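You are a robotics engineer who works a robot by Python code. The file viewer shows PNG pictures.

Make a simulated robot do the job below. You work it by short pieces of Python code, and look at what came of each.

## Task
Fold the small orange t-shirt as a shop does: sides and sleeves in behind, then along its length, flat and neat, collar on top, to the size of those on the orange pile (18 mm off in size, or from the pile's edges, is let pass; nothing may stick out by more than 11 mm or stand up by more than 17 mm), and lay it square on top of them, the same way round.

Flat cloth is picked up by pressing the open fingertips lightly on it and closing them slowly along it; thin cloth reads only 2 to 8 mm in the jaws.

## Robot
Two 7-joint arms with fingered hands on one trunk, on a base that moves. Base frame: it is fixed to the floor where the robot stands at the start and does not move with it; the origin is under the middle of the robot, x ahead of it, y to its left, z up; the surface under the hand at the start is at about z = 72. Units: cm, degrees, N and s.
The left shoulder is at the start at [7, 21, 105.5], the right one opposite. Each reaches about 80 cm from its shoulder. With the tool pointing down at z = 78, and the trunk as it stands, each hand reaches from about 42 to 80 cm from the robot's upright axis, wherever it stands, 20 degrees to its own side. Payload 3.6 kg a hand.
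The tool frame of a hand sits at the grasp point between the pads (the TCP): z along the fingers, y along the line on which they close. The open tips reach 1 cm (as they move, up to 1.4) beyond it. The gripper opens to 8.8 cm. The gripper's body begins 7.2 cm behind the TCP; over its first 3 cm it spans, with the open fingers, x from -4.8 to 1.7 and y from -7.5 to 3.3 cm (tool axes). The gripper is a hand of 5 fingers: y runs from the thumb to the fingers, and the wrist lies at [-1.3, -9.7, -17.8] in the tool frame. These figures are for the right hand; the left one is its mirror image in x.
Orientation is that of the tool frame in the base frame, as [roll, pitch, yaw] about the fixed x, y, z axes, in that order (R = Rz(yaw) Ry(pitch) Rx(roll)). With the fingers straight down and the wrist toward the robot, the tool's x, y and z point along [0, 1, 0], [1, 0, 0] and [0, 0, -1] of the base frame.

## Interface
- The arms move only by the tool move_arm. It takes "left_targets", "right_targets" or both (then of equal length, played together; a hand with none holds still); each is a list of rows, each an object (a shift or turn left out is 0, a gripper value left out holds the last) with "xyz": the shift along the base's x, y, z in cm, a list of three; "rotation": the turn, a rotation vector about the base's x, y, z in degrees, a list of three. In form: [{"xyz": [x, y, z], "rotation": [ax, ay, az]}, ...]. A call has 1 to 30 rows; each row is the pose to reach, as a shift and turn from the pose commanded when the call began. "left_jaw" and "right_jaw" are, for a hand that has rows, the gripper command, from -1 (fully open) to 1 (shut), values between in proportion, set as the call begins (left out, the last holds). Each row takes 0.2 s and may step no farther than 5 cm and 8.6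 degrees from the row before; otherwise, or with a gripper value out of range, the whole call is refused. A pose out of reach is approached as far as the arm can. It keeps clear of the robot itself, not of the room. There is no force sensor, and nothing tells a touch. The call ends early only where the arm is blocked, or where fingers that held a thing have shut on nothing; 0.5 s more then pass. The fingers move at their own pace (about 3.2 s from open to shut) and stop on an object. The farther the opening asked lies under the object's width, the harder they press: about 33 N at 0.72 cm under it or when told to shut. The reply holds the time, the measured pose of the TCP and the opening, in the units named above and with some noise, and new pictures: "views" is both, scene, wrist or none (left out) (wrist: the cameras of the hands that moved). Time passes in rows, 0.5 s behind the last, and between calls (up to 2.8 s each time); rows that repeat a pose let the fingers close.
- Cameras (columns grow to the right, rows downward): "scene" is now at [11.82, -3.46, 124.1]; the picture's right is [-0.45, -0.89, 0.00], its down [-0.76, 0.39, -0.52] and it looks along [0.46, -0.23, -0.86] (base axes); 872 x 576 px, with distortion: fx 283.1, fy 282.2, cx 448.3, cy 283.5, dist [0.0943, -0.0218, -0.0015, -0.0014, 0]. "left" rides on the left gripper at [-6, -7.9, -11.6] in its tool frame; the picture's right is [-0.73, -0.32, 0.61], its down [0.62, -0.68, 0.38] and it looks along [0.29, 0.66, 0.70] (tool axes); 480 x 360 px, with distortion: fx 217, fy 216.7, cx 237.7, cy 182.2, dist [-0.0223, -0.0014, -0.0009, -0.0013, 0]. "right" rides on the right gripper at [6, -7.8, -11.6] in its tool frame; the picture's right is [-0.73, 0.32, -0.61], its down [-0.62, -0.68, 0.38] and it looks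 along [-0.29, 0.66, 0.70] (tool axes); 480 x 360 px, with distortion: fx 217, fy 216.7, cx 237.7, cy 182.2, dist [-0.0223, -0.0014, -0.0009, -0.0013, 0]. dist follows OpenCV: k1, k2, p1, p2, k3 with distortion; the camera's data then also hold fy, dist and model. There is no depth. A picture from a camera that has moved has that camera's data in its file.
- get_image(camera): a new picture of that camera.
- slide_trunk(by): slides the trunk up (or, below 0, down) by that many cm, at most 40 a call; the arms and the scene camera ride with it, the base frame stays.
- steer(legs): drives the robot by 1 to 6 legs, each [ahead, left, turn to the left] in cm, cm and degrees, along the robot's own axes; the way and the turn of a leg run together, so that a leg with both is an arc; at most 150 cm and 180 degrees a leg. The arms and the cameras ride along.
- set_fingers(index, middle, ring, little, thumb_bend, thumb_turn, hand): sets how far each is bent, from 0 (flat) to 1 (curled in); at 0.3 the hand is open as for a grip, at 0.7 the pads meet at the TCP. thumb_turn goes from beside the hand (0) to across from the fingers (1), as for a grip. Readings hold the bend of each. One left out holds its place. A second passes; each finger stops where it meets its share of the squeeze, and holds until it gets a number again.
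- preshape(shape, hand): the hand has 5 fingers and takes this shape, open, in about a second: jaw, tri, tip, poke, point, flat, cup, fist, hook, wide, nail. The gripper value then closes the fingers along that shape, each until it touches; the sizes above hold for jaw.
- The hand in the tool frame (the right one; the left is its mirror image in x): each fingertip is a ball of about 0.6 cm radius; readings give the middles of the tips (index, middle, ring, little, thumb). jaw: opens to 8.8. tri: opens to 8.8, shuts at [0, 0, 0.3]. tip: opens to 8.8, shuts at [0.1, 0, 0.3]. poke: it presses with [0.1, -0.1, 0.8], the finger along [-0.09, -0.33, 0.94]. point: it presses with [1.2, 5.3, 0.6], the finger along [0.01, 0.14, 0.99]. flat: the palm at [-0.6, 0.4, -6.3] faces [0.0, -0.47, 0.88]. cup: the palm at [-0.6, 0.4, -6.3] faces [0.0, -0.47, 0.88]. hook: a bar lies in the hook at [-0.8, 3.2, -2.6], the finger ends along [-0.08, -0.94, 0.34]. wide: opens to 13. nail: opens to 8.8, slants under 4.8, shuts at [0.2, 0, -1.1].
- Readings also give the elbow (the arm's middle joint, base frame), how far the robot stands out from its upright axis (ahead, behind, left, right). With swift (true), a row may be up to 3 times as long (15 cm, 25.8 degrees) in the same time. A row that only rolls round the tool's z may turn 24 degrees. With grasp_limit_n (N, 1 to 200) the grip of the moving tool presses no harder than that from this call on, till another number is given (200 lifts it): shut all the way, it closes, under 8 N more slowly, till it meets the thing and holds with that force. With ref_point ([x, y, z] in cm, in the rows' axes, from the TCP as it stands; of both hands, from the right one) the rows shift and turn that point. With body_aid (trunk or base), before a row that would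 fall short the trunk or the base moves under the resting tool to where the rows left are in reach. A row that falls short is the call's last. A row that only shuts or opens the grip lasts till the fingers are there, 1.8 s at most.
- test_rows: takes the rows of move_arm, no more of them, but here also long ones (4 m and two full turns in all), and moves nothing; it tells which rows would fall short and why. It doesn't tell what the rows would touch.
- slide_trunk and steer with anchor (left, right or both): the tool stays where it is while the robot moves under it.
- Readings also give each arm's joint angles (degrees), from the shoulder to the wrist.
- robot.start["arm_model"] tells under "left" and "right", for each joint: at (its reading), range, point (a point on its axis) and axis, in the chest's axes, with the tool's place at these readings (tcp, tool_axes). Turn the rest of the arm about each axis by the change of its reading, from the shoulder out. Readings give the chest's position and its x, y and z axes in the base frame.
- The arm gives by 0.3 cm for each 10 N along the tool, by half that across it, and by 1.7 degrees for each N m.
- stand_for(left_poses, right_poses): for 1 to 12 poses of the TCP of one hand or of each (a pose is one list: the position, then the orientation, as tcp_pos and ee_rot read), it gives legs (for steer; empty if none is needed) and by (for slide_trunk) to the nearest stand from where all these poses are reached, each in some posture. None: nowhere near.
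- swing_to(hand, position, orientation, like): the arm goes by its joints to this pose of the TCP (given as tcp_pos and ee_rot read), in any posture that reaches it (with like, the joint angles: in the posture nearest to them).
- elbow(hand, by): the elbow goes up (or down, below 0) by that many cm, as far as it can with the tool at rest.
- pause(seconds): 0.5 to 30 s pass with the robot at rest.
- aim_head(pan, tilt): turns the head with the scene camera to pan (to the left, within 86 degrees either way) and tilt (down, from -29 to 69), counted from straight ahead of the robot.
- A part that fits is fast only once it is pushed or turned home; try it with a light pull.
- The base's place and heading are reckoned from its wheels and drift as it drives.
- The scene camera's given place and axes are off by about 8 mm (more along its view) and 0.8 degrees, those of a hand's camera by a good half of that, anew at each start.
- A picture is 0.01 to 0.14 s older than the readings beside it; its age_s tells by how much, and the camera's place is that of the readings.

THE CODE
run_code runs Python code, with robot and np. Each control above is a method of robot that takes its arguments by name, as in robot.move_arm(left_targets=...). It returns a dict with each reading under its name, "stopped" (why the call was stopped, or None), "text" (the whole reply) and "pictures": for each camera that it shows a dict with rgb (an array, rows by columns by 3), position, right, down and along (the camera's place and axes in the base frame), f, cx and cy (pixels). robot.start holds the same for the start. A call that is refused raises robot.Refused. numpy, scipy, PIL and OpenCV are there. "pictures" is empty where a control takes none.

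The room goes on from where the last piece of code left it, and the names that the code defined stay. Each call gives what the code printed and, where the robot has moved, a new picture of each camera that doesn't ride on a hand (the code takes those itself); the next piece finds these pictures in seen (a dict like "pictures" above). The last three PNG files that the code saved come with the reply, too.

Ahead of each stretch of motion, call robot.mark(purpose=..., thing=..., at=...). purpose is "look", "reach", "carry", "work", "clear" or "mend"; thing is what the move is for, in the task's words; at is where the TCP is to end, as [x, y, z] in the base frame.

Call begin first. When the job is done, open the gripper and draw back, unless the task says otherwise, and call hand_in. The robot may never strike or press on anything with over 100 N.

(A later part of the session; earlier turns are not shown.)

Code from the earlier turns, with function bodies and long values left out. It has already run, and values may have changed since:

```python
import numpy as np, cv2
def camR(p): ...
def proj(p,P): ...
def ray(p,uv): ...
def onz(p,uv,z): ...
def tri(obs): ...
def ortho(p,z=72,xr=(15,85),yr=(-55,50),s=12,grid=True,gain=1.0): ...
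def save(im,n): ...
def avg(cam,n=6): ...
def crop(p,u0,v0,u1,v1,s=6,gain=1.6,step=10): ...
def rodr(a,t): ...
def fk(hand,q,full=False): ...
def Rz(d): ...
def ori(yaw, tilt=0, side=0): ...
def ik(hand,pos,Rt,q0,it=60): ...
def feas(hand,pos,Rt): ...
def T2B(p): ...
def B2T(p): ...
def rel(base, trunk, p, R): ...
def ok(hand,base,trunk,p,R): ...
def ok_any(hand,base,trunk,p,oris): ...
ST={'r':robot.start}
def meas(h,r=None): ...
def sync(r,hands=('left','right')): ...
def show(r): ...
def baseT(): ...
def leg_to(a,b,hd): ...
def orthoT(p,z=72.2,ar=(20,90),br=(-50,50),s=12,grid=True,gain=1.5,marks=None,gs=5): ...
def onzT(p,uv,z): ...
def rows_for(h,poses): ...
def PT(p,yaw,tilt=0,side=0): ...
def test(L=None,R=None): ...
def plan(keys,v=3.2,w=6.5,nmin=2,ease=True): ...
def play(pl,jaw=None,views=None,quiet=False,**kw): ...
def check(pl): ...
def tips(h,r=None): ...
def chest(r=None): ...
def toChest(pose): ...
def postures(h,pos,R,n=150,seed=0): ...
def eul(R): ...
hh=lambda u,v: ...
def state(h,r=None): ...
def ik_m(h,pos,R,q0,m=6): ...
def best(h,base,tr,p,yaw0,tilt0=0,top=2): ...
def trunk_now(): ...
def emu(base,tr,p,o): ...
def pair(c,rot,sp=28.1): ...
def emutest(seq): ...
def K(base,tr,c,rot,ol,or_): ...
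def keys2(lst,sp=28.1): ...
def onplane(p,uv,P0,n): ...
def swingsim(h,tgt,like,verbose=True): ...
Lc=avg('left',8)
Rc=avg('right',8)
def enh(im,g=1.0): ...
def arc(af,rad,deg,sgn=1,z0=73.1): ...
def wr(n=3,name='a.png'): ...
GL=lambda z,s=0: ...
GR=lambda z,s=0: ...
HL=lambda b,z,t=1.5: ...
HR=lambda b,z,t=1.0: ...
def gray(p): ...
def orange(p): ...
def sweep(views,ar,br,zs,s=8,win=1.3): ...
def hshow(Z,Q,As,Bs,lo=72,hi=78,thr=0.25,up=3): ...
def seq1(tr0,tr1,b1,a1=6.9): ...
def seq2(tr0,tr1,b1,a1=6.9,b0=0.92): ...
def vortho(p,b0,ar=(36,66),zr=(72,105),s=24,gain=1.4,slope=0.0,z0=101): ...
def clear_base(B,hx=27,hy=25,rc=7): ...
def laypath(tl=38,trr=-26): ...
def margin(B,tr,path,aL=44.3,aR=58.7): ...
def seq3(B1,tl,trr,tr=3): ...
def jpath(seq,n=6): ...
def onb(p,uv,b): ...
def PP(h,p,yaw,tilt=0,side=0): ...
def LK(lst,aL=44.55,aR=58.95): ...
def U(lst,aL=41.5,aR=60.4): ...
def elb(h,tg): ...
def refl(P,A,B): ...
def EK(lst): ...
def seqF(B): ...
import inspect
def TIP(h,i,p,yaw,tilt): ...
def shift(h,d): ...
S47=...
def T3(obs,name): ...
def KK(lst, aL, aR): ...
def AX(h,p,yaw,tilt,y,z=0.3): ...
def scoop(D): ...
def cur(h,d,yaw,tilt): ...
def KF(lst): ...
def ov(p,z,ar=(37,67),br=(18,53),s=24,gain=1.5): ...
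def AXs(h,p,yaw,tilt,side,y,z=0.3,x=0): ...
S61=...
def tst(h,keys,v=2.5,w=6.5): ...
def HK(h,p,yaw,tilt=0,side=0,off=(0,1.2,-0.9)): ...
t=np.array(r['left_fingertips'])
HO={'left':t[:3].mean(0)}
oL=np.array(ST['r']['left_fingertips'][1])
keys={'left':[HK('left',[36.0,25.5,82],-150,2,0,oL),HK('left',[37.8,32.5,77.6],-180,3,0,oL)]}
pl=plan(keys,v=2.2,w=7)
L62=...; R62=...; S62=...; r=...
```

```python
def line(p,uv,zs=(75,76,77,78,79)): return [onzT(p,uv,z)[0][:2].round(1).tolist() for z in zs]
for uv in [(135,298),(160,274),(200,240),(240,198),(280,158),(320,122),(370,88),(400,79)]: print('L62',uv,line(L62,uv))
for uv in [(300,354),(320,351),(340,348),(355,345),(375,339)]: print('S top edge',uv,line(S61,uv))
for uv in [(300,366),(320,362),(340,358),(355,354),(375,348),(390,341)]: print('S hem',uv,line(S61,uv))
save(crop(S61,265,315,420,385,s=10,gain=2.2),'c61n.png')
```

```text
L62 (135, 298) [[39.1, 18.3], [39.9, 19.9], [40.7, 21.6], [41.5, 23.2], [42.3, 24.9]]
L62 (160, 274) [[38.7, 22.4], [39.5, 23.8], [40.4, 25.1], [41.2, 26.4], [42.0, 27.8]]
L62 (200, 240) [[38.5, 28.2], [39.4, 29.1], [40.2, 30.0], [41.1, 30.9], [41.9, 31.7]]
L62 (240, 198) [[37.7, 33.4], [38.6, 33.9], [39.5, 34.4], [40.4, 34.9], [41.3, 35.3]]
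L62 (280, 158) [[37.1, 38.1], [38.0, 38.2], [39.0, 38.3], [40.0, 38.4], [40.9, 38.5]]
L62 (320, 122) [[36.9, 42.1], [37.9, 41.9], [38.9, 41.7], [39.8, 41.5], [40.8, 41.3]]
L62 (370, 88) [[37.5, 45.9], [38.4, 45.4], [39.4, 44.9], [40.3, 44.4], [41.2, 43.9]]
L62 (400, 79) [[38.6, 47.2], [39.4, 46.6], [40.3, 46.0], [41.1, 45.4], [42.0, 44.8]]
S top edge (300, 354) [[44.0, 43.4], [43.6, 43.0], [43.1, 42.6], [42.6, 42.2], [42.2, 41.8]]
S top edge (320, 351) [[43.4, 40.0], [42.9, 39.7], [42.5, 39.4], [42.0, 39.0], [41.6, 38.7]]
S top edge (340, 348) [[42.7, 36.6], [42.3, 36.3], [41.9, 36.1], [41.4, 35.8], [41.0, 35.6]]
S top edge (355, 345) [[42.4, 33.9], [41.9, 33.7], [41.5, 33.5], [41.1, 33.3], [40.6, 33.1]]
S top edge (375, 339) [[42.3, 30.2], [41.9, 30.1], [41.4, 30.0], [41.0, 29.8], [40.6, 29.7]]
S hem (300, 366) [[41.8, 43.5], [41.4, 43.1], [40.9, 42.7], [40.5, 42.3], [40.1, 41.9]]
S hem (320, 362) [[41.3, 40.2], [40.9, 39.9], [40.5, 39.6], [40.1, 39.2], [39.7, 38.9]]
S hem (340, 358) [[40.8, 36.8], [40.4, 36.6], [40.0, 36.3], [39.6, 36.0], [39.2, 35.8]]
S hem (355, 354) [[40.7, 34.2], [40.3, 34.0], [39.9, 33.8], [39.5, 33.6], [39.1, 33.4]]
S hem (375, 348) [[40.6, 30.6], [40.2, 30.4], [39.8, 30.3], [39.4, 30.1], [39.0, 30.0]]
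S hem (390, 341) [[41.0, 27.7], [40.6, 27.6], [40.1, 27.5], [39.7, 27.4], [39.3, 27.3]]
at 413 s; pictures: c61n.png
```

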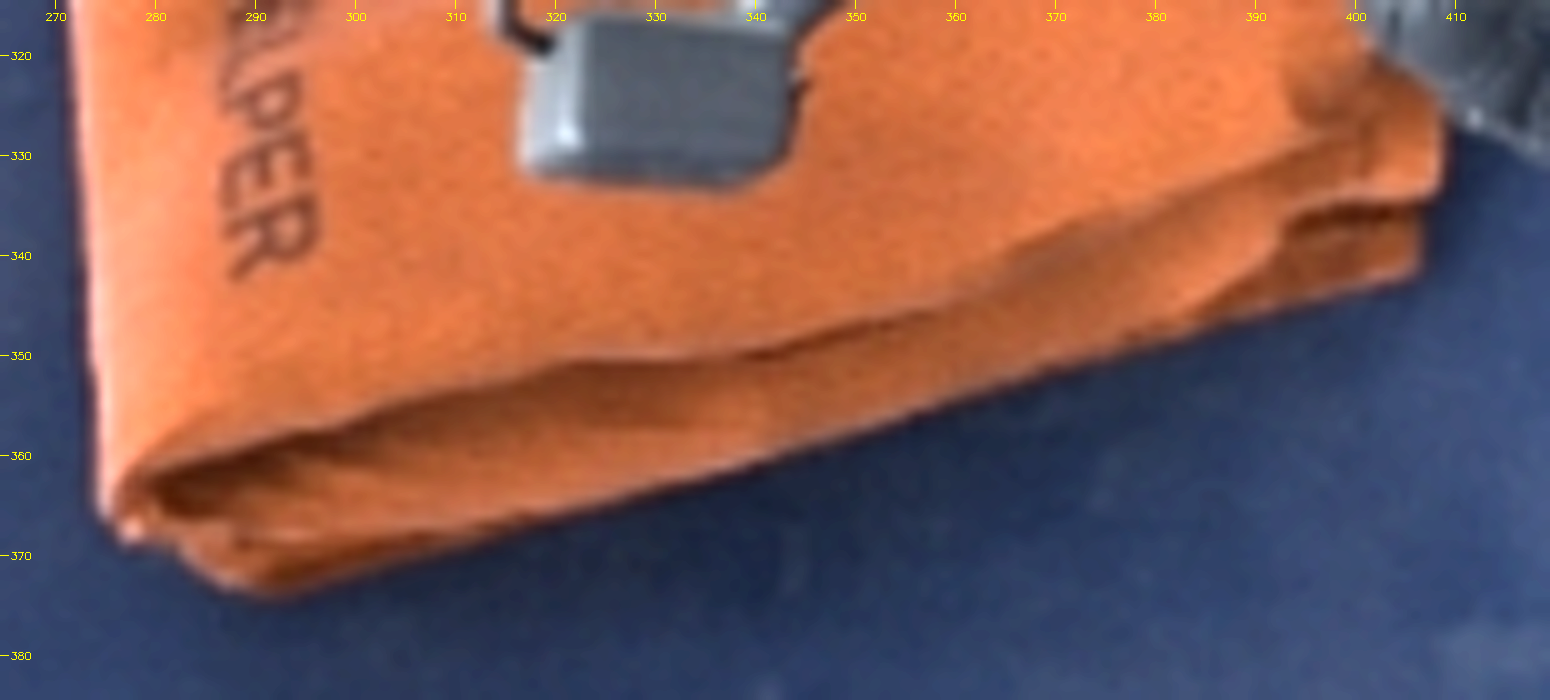

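```python
robot.mark(purpose='work',thing='near side fold of the small orange t-shirt',at=list(T2B([46,33.5,75.2])))
oL=np.array(ST['r']['left_fingertips'][1]); print(oL)
keys={'left':[HK('left',[39.0,32.5,76.2],-180,3,0,oL),HK('left',[41.0,32.5,76.05],-180,3,0,oL),HK('left',[43.2,32.5,76.1],-180,3,0,oL)]}
pl=plan(keys,v=0.7,w=5)
r=play(pl)
print(tips('left').round(2).tolist(),state('left'))
S63=avg('scene',4); wr(3,'w63.png'); L63,R63=Lc,Rc
save(crop(S63,250,230,430,400,s=6,gain=1.9),'c63s.png')
```

```text
[ 0.86  3.06 -0.87]
t 415.8 stopped None base [10.72, 24.28, 1.4] chest [10.69, 24.05, 108.1]
  left T [46.21 33.5  75.06] err [ 0.02  0.14 -0.01] rot [176.8, -0.1, -96.3] open 4.0 q [93.3, 6.8, -125.6, 79.7, 135.8, -80.5, -132.8] elb [47.6, 47.3, 108.2]
  right T [64.75 21.1  83.31] err [ 0.1   0.25 -0.05] rot [-177.9, -0.1, -164.4] open 2.52 q [89.7, 31.6, -102.4, 68.8, 129.2, -67.6, -78.1] elb [45.7, -9.7, 107.4]
[[43.54, 34.12, 76.66], [43.21, 32.65, 76.1], [43.65, 31.19, 76.56], [44.63, 29.59, 77.67], [42.28, 37.61, 78.78]] dz -0.01 tipz [76.66 76.1  76.56 78.78] bend [0.59, 0.53, 0.57, 0.67, 0.76, 0.13] rot [176.8, -0.1, -96.3]
at 416 s; pictures: scene, w63.png, c63s.png
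```

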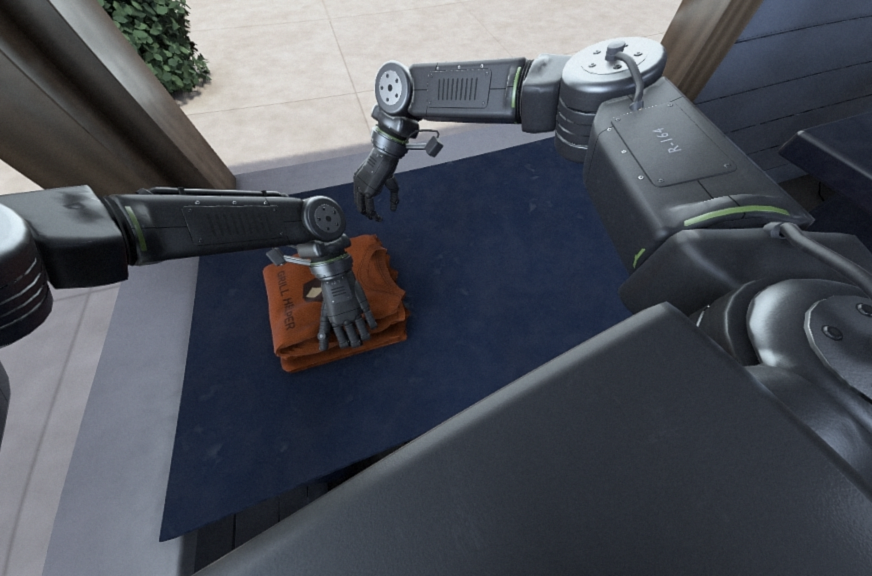

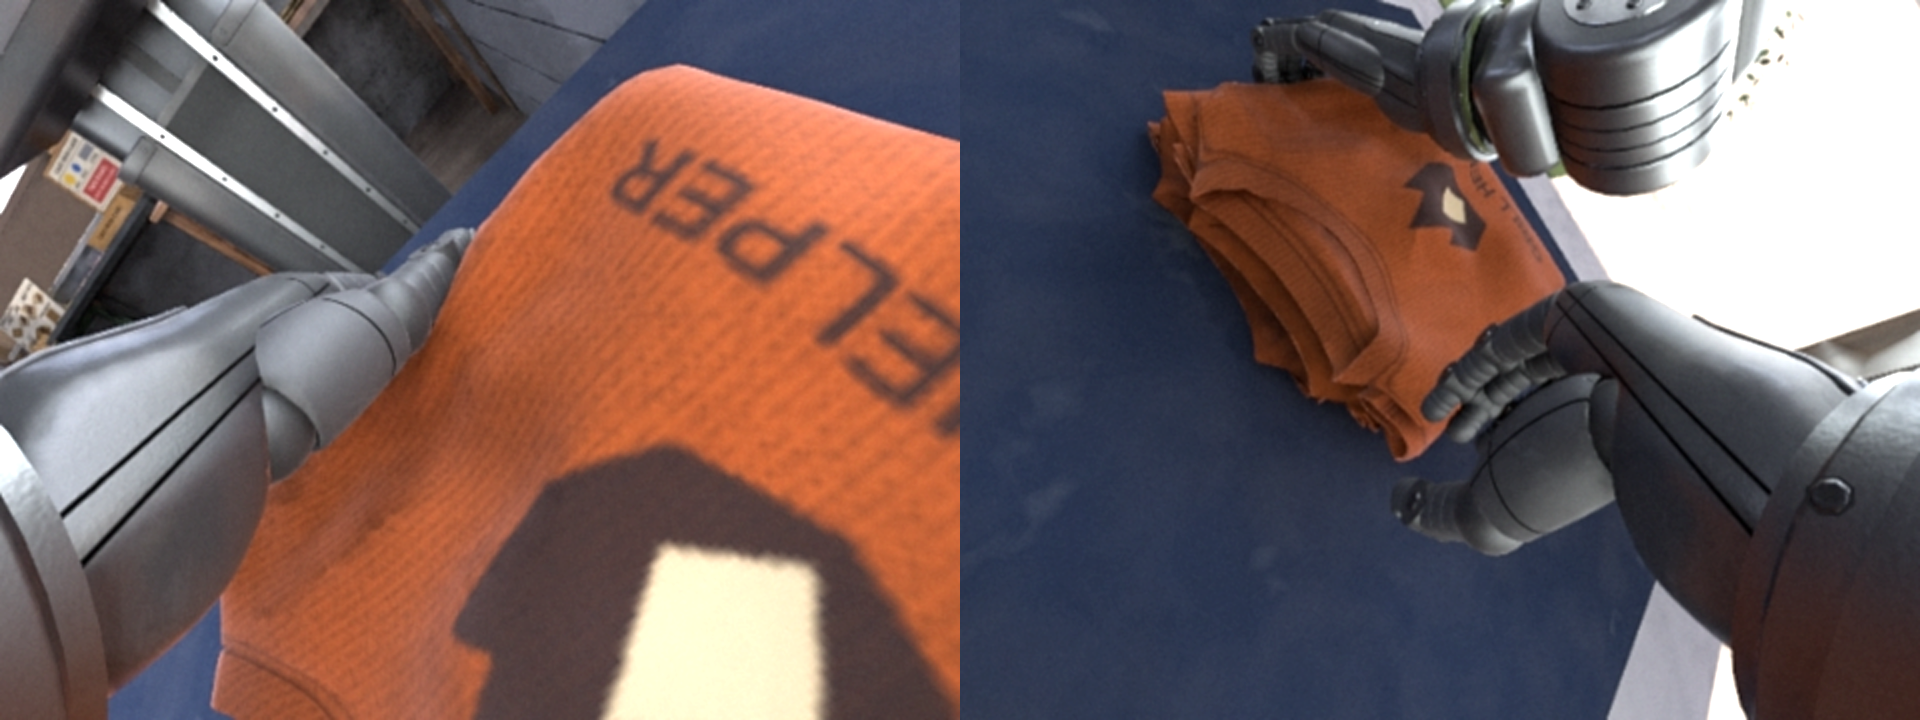

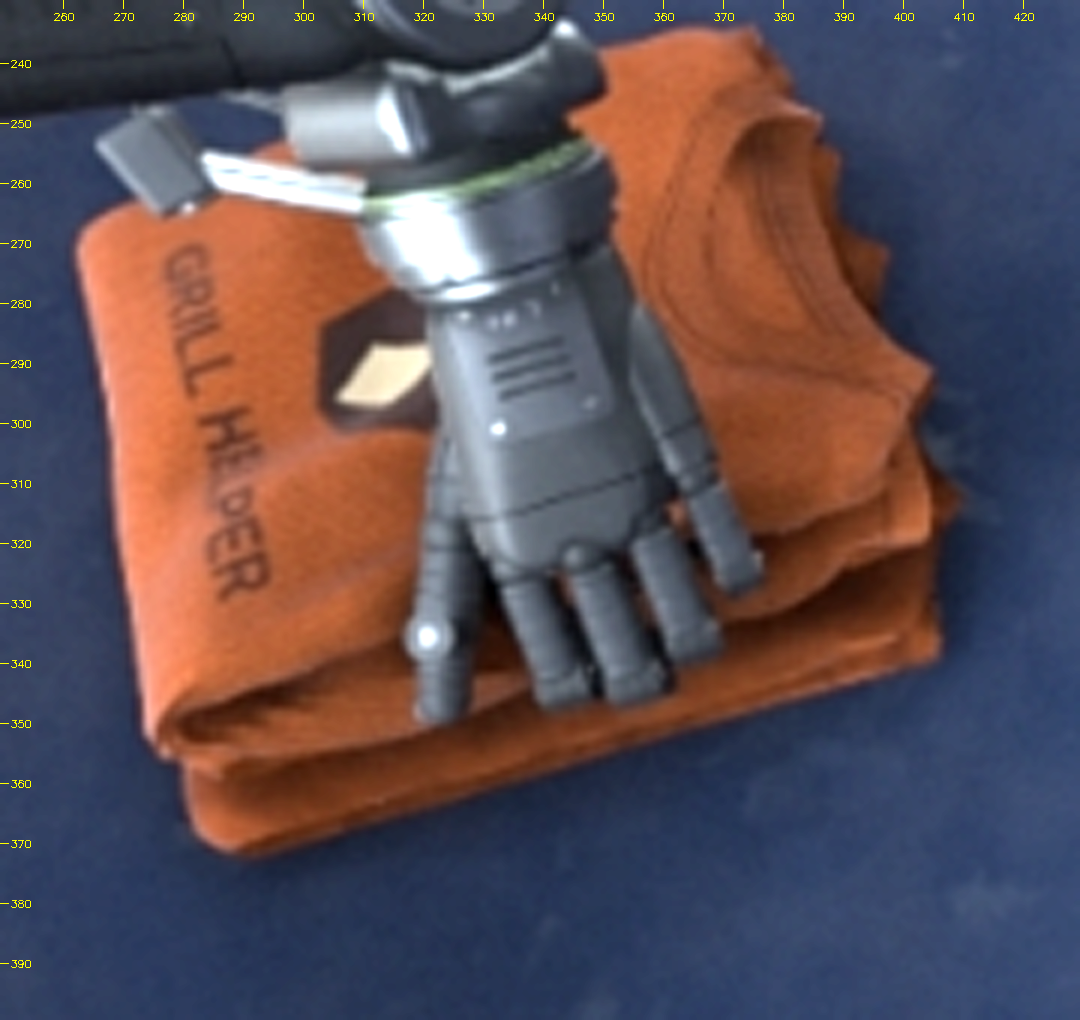

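```python
a=np.hstack([ov(S47,75.1,s=18),ov(S63,75.1,s=18),ov(S63,77.3,s=18)])
b=np.hstack([ov(R62,75.0,s=18,gain=2),ov(R63,75.0,s=18,gain=2),ov(R63,77,s=18,gain=2)])
save(np.vstack([a,b]),'o63.png')
save(np.hstack([crop(R62,80,20,260,240,s=5,gain=2.2),crop(R63,80,20,260,240,s=5,gain=2.2)]),'c63r.png')
```

```text
at 416 s; pictures: o63.png, c63r.png
```

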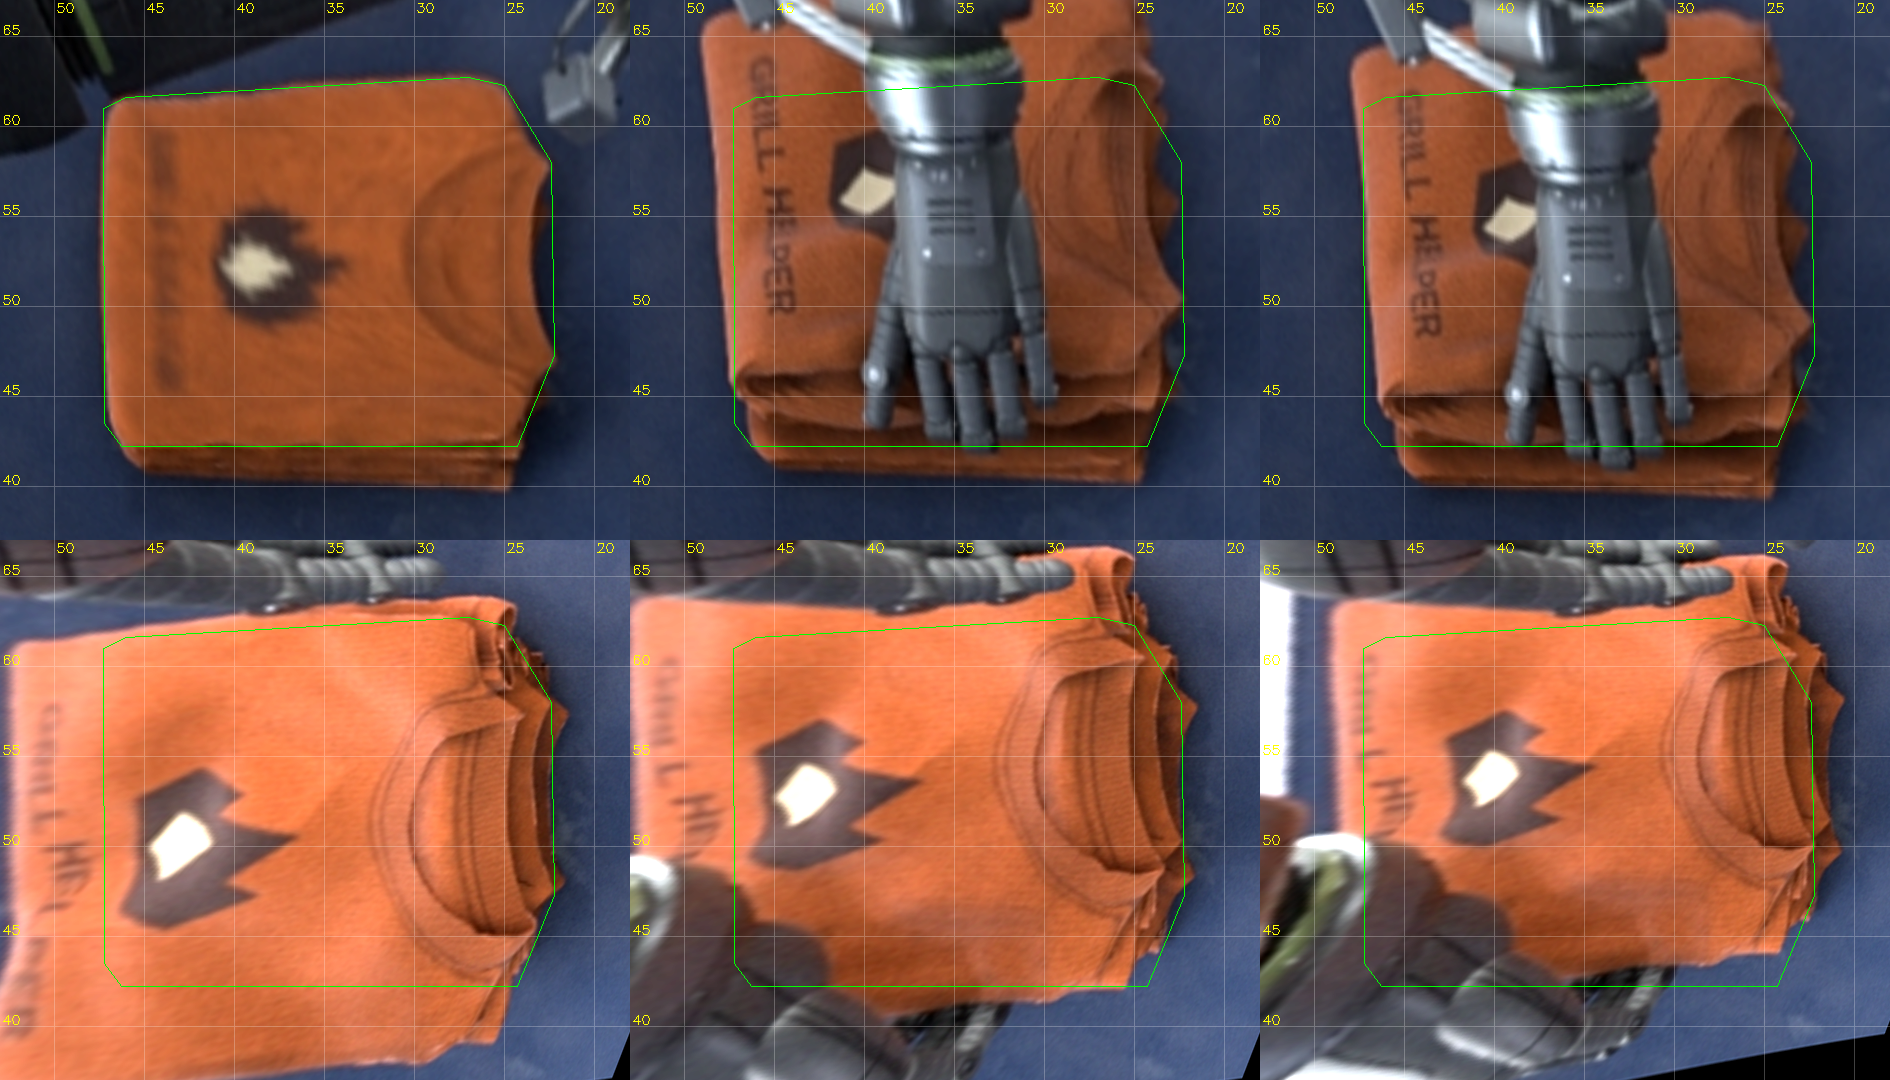

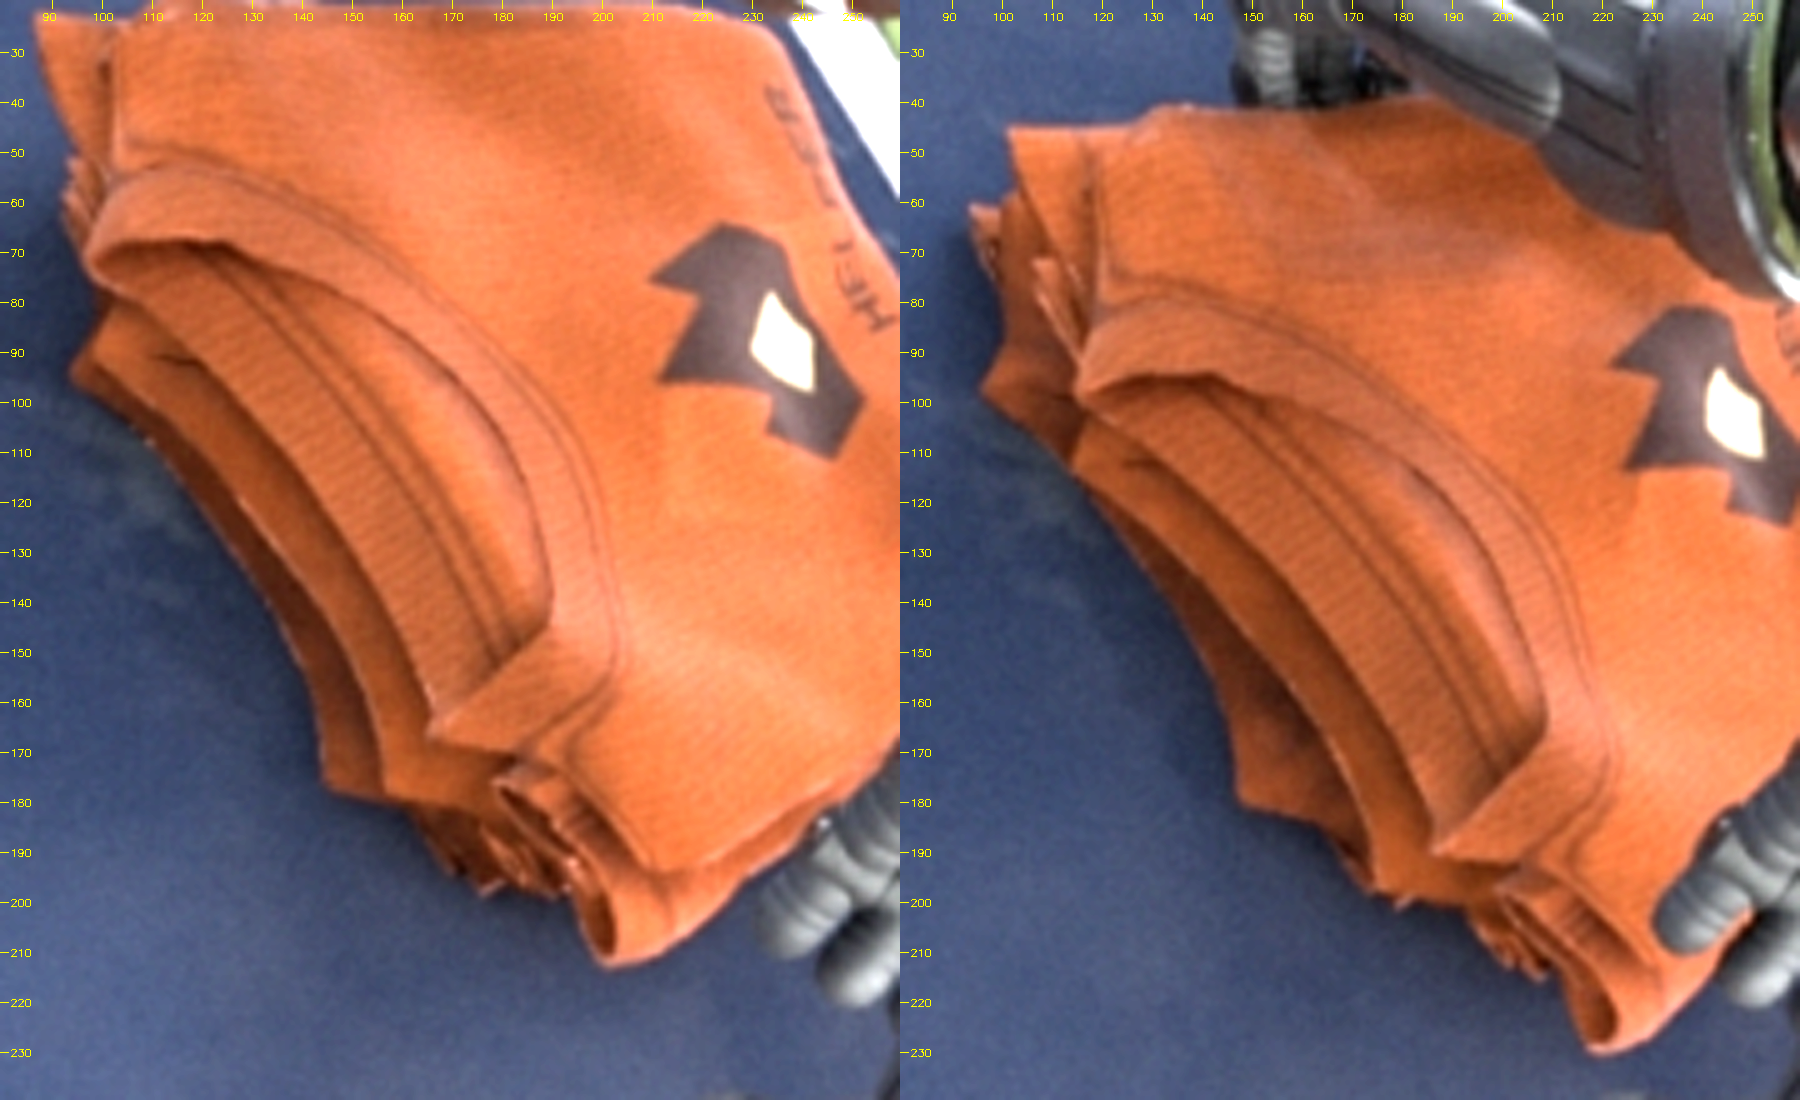

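```python
for name,u0,u1,z in [('upper far tip',(156.5,179),(174.5,199),74.55),('upper near tip',(97,91.5),(114,113.5),74.4),('lower far tip',(144.5,176.5),(147.5,180.5),72.6),('lower near tip',(94,95),(96,97.5),72.3),('my print',(236,88),(246,102.5),77.7),('my far fold',(295,131),(304,141),77.8),('my far hem',(201,212),(220,229),76.3),('my near hem',(87,22),(101,45),76.0)]:
    p0=onzT(R62,u0,z)[0];p1=onzT(R63,u1,z)[0]; print('%-15s'%name,p0[:2].round(2),p1[:2].round(2),(p1-p0)[:2].round(2))
for name,u0,u1,z in [('lower near fold',(291,373.5),(290,372),72.3),('lower near sh',(406,341.5),(406,339),72.3),('my near fold',(276,366),(276,354),77)]:
    p0=onzT(S62,u0,z)[0];p1=onzT(S63,u1,z)[0]; print('%-15s'%name,p0[:2].round(2),p1[:2].round(2),(p1-p0)[:2].round(2))
def JW(h,p,yaw,tilt,side=0,y=3.35):
    "middle fingertip at p, jaw shape"
    return HK(h,p,yaw,tilt,side,(0.87 if h=='left' else -0.9,y,0.25))
kl=[HK('left',[43.0,32.5,76.6],-180,2,0,oL),HK('left',[39.5,32.5,77.0],-180,-5,0,oL),HK('left',[37.5,33,78],-180,-35,0,oL)]
kr=[JW('right',[67,24,84],80,-15),JW('right',[70,30,81],25,-38),JW('right',[68.5,34,74.6],0,-45)]
check(plan({'left':kl,'right':kr},v=2.2,w=7))
check(plan({'left':kl+[JW('left',[38.5,33,76.5],-180,-45),JW('left',[42,33,76.4],-180,-45)],'right':kr+[JW('right',[62.5,34,74.4],0,-45),JW('right',[61.5,33,76.4],0,-45)]},v=2.2,w=7))
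```

```text
upper far tip   [57.99 22.55] [60.68 23.  ] [2.69 0.45]
upper near tip  [47.25 22.46] [49.97 22.7 ] [2.71 0.24]
lower far tip   [56.8  22.54] [57.33 22.58] [0.53 0.04]
lower near tip  [46.14 22.99] [46.47 23.03] [0.33 0.04]
my print        [51.62 38.88] [54.09 39.05] [2.47 0.17]
my far fold     [61.27 46.72] [63.55 47.59] [2.28 0.87]
my far hem      [63.27 23.69] [65.86 24.47] [2.59 0.78]
my near hem     [40.2  24.95] [43.08 24.86] [ 2.89 -0.1 ]
lower near fold [42.12 46.18] [42.35 46.21] [0.23 0.02]
lower near sh   [40.93 24.94] [41.33 24.78] [ 0.39 -0.16]
my near fold    [42.37 46.46] [44.4  46.26] [ 2.04 -0.19]
20 rows: ['right hand would fall short: row 16, 17, 18, 19, 20 (row 16: joint 3, 6 at its end (1 is at the shoulder); short by 0.4 cm and 2.0 degrees; no clear posture reaches the last pose from here; it does with the base 7.1 cm ahead and 7.1 to the left; it does with the tool turned by [13.0, -23.0, -15.0] degrees about the base axes; with body_aid the robot looks for a place from which the rows are in reach)']
25 rows: ['right hand would fall short: row 17, 18, 19, 20, 21 (row 17: joint 3, 6 at its end (1 is at the shoulder); short by 2.3 cm and 6.0 degrees; another posture of the arm reaches the last pose; with body_aid the robot looks for a place from which the rows are in reach)']
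at 416 s; pictures: scene
```

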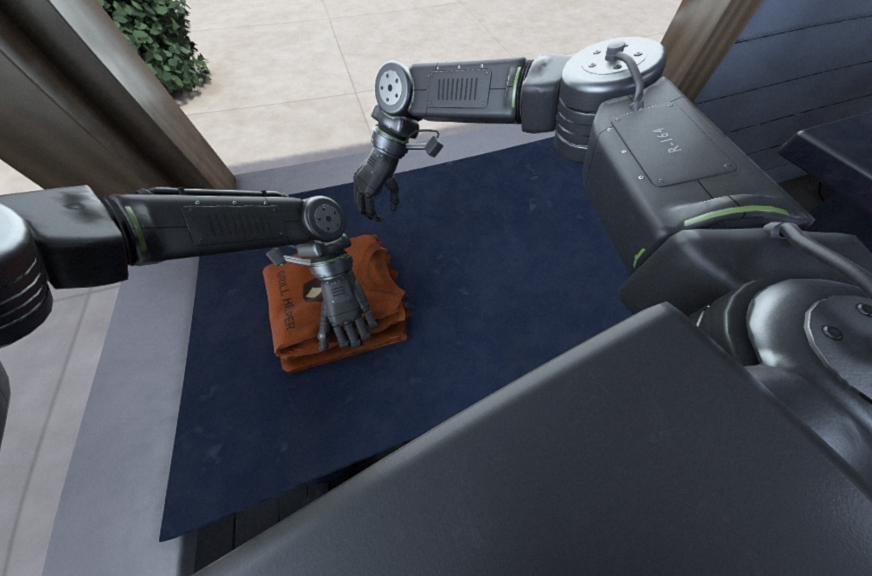

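```python
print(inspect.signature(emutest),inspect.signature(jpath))
oR=np.array([-0.86,3.06,-0.87])
def both(kl,kr):
    pl=plan({'left':kl,'right':kr},v=2.2,w=7); n=len(pl['left']); idx=sorted(set(np.linspace(0,n-1,min(n,30)).round().astype(int)))
    r=robot.test_rows(**{h+'_targets':rows_for(h,[pl[h][i] for i in idx]) for h in pl}); return n,('ok' if 'every row' in r['text'] else [l[:150] for l in r['text'].split('\n') if 'short' in l])
KL=kl+[JW('left',[38.5,33,76.5],-180,-45),JW('left',[42.5,33,76.4],-180,-45)]
for y,t,s in [(0,-30,0),(0,-25,0),(0,-25,15),(15,-25,10),(0,-20,0),(0,-32,20)]:
    print('jaw',y,t,s,both(KL,[JW('right',[67,24,84],80,-10),JW('right',[70,30,81],25+y/2,t*0.8,s*0.8),JW('right',[68.5,34,74.6],y,t,s),JW('right',[62.5,34,74.4],y,t,s),JW('right',[61.5,33,76.4],y,t,s)]))
for y,t,s in [(0,-5,0),(0,-12,0),(0,-20,0),(10,-12,5)]:
    f=lambda p,y,t,s=0:HK('right',p,y,t,s,oR)
    print('hook',y,t,s,both(KL,[f([67,24,84],80,-3),f([70,30,81],25+y/2,t*0.8,s*0.8),f([68.5,34,74.6],y,t,s),f([62.5,34,74.4],y,t,s),f([61.5,33,76.4],y,t,s)]))
```

```text
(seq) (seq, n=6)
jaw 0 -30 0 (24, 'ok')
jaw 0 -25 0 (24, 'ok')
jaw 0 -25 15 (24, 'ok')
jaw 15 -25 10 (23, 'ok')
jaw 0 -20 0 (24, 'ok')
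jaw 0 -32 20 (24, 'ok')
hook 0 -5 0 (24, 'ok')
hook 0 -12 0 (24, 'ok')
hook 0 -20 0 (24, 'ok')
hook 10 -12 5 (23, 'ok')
at 416 s; pictures: scene
```

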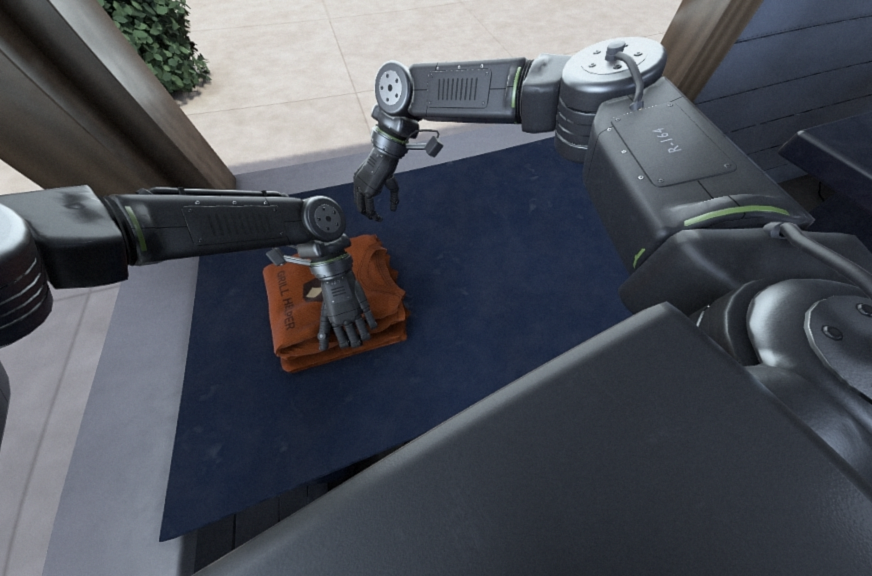

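```python
robot.mark(purpose='mend',thing='upper shirt of the orange pile',at=list(T2B([62.3,34.3,74.8])))
r=robot.set_fingers(index=0.67,middle=0.67,ring=0.67,little=0.5,thumb_bend=0.4,thumb_turn=0.15,hand='right'); ST['r']=r
print(r['right_fingertips'],r['right_bend'])
oR=np.array(r['right_fingertips'][1])
kr=[HK('right',[67.5,24.5,84],80,-10,0,oR),HK('right',[70,30,81],25,-24,0,oR),HK('right',[68.7,33.7,74.5],0,-30,0,oR)]
pl=plan({'left':kl,'right':kr},v=2.2,w=7)
if check(pl):
    r=play(pl)
    for h in ('left','right'): print(h,tips(h).round(2).tolist(),r[h+'_bend'])
    S64=avg('scene',4); wr(3,'w64.png'); L64,R64=Lc,Rc
    save(crop(S64,250,220,430,400,s=6,gain=1.9),'c64s.png')
```

```text
[[0.51, 0.88, 0.25], [-0.9, 0.99, 0.28], [-2.27, 0.99, 0.02], [-3.64, 2.99, -1.01], [1.75, -4.07, 0.2]] [0.67, 0.66, 0.67, 0.5, 0.4, 0.87]
20 rows: ['every row is in reach']
t 422.2 stopped None base [10.72, 24.28, 1.4] chest [10.69, 24.17, 108.25]
  left T [40.5  34.04 79.04] err [ 0.01  0.18 -0.  ] rot [-145.1, -0.1, -96.3] open 3.99 q [112.3, 12.4, -129.5, 128.9, 89.3, -49.7, -79.4] elb [45.6, 50.4, 118.1]
  right T [68.14 35.   75.17] err [ 0.2   0.38 -0.07] rot [-150.0, 0.1, 83.7] open 6.27 q [81.2, -10.5, -111.0, 23.2, 99.5, -69.2, 42.5] elb [46.8, 12.2, 102.7]
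left [[37.42, 34.75, 78.6], [37.49, 33.18, 78.0], [37.57, 31.66, 78.62], [37.64, 30.12, 80.12], [35.11, 38.14, 79.54]] [0.6, 0.53, 0.58, 0.68, 0.76, 0.13]
right [[68.78, 35.51, 74.51], [68.86, 34.1, 74.43], [68.99, 32.73, 74.66], [71.24, 31.36, 74.56], [66.13, 41.42, 78.58]] [0.67, 0.66, 0.67, 0.5, 0.42, 0.46]
at 422 s; pictures: scene, w64.png, c64s.png
```

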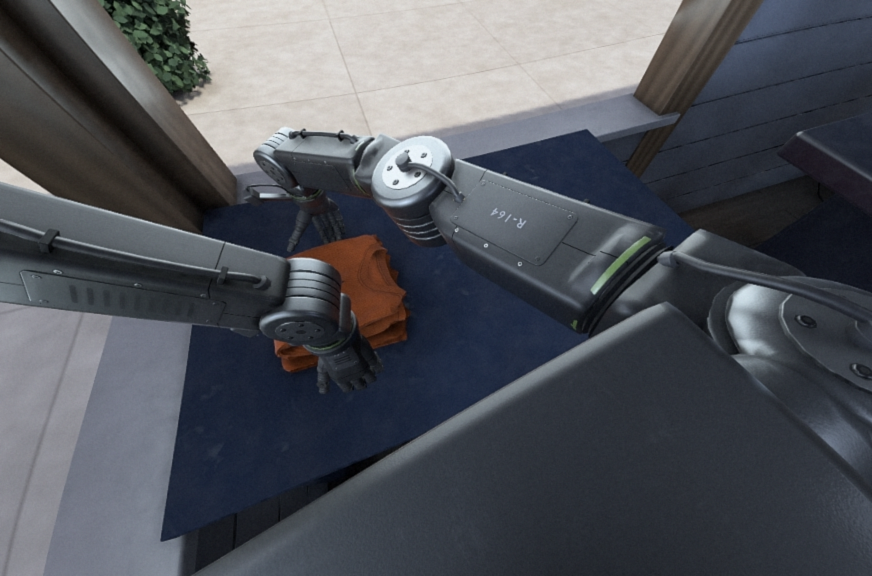

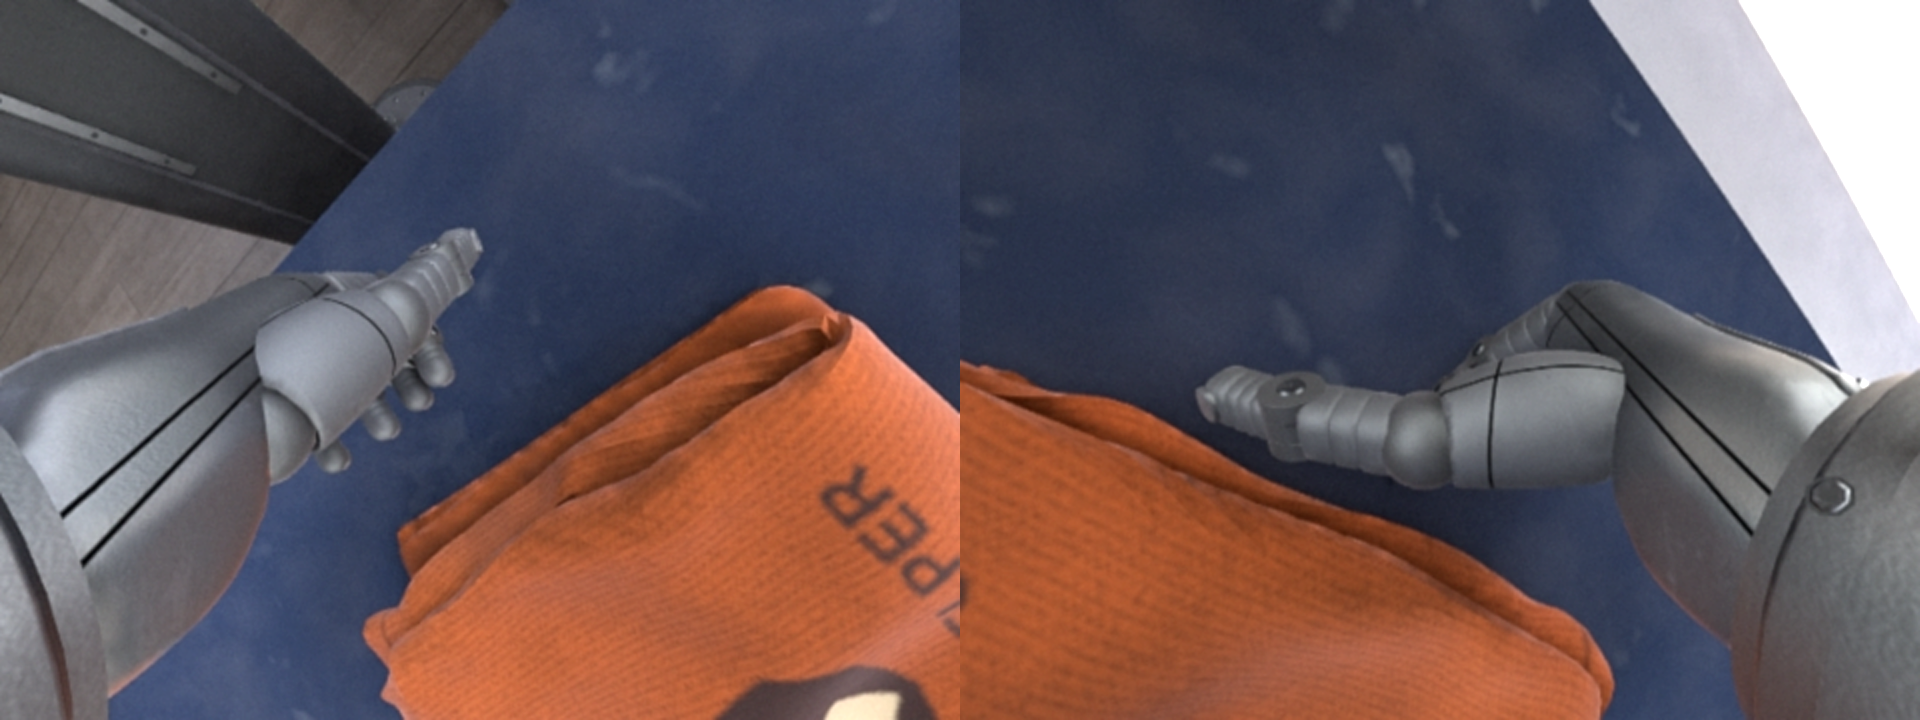

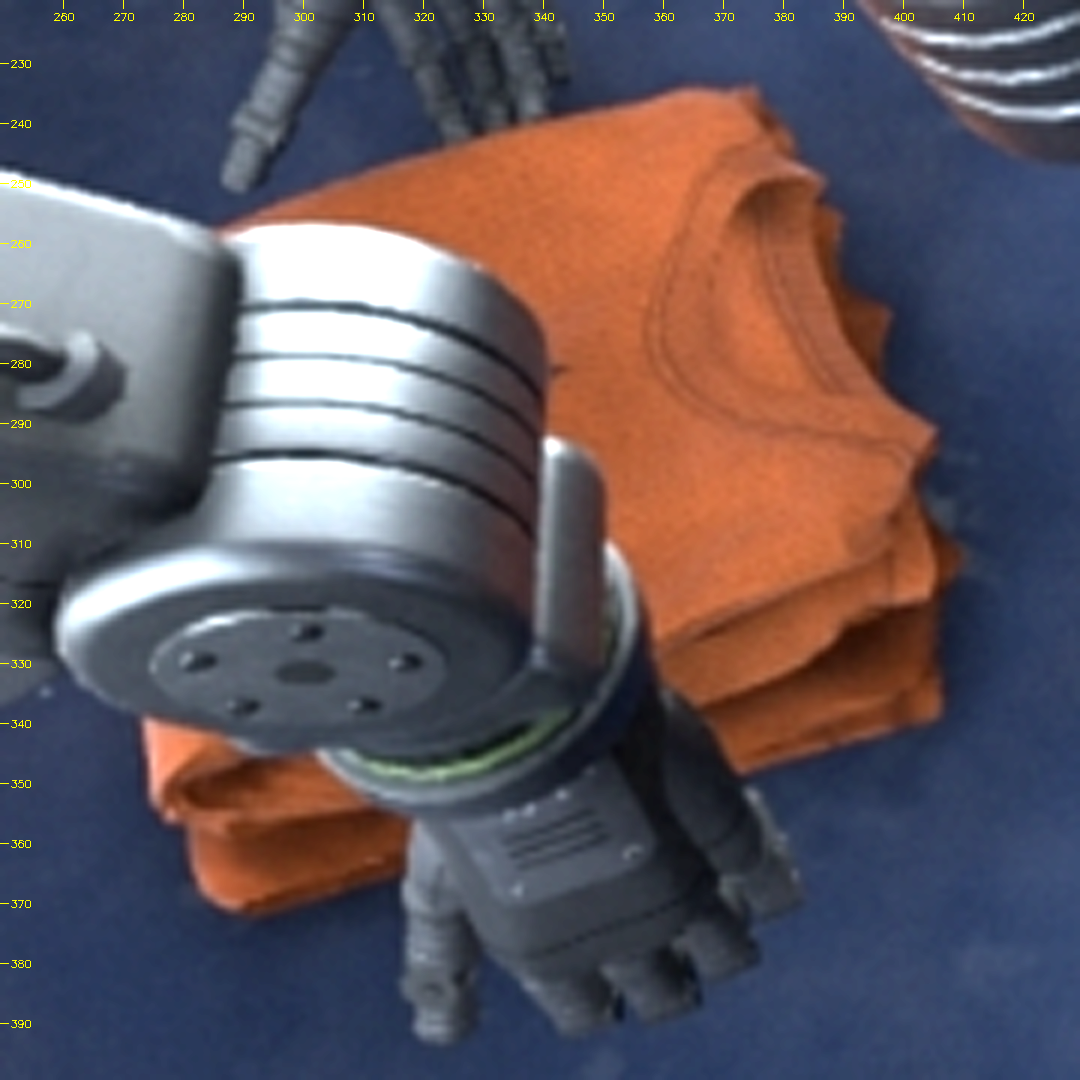

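```python
print(B2T(L64['position']),B2T(R64['position']))
a=orthoT(R64,76.0,(59,69),(20,50),s=50,gain=2); b=orthoT(L64,76.0,(38,48),(20,50),s=50,gain=1.5)
save(np.vstack([a,b]),'o64.png')
r=robot.get_image(camera='right'); print(r['right_bend'],r['right_fingertips'])
```

```text
[40.32 40.06 93.11] [67.22 40.97 89.19]
Traceback (most recent call last):
  File "code185", line 4, in <module>
    r=robot.get_image(camera='right'); print(r['right_bend'],r['right_fingertips'])
                                             ~^^^^^^^^^^^^^^
KeyError: 'right_bend'
at 422 s; pictures: o64.png
```

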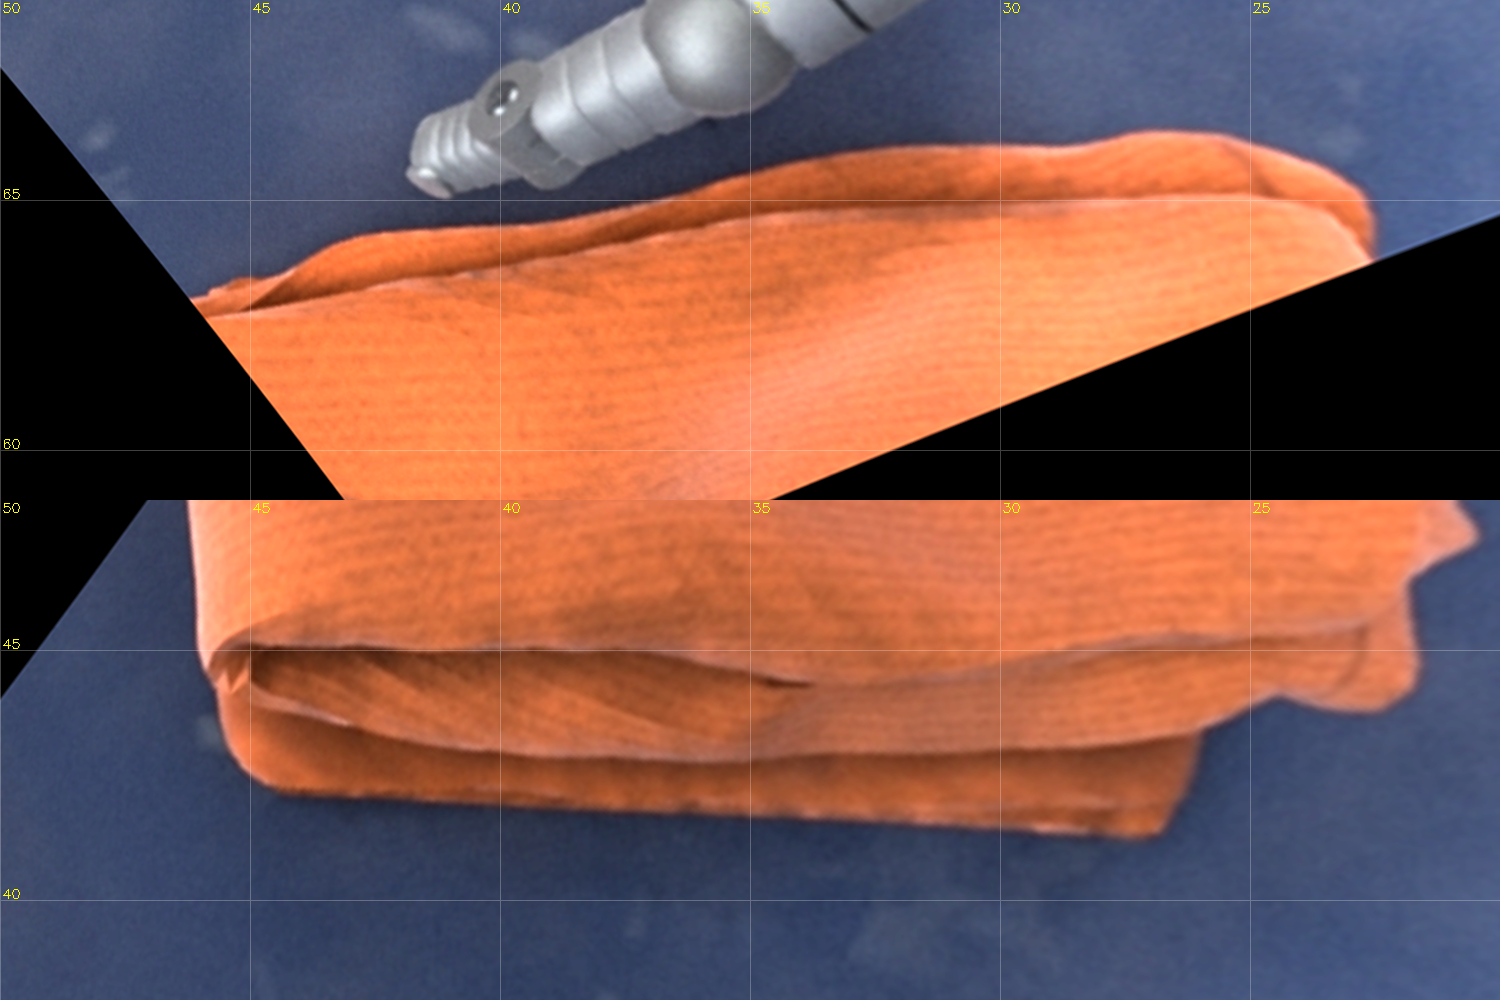

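```python
pl=plan({'right':[HK('right',[66.0,33.6,74.45],0,-30,0,oR),HK('right',[63.6,33.5,74.45],0,-30,0,oR)]},v=0.8)
r=play(pl)
print(tips('right').round(2).tolist(),r['right_bend'])
S65=avg('scene',4); wr(3,'w65.png'); L65,R65=Lc,Rc
a=orthoT(R65,76.0,(57,67),(20,50),s=50,gain=2); b=orthoT(L65,76.0,(38,48),(20,50),s=50,gain=1.5)
save(np.vstack([a,b]),'o65.png')
save(np.hstack([crop(S64,340,225,430,360,s=8,gain=1.9),crop(S65,340,225,430,360,s=8,gain=1.9)]),'c65s.png')
```

```text
t 425.5 stopped None base [10.72, 24.28, 1.4] chest [10.68, 24.16, 108.38]
  left T [40.49 34.04 79.03] err [ 0.    0.18 -0.01] rot [-145.1, -0.1, -96.3] open 3.99 q [112.1, 12.3, -129.6, 128.7, 89.1, -49.6, -79.4] elb [45.6, 50.4, 118.1]
  right T [62.98 34.65 75.18] err [ 0.12  0.24 -0.01] rot [-150.0, 0.1, 83.7] open 8.4 q [85.5, 2.9, -110.1, 57.3, 90.6, -67.2, 64.0] elb [48.4, 5.2, 105.0]
[[63.62, 35.16, 74.52], [63.69, 33.69, 74.39], [63.83, 32.38, 74.67], [66.3, 31.05, 74.56], [63.27, 43.09, 80.46]] [0.67, 0.66, 0.67, 0.48, 0.41, 0.14]
at 426 s; pictures: scene, w65.png, o65.png, c65s.png
```

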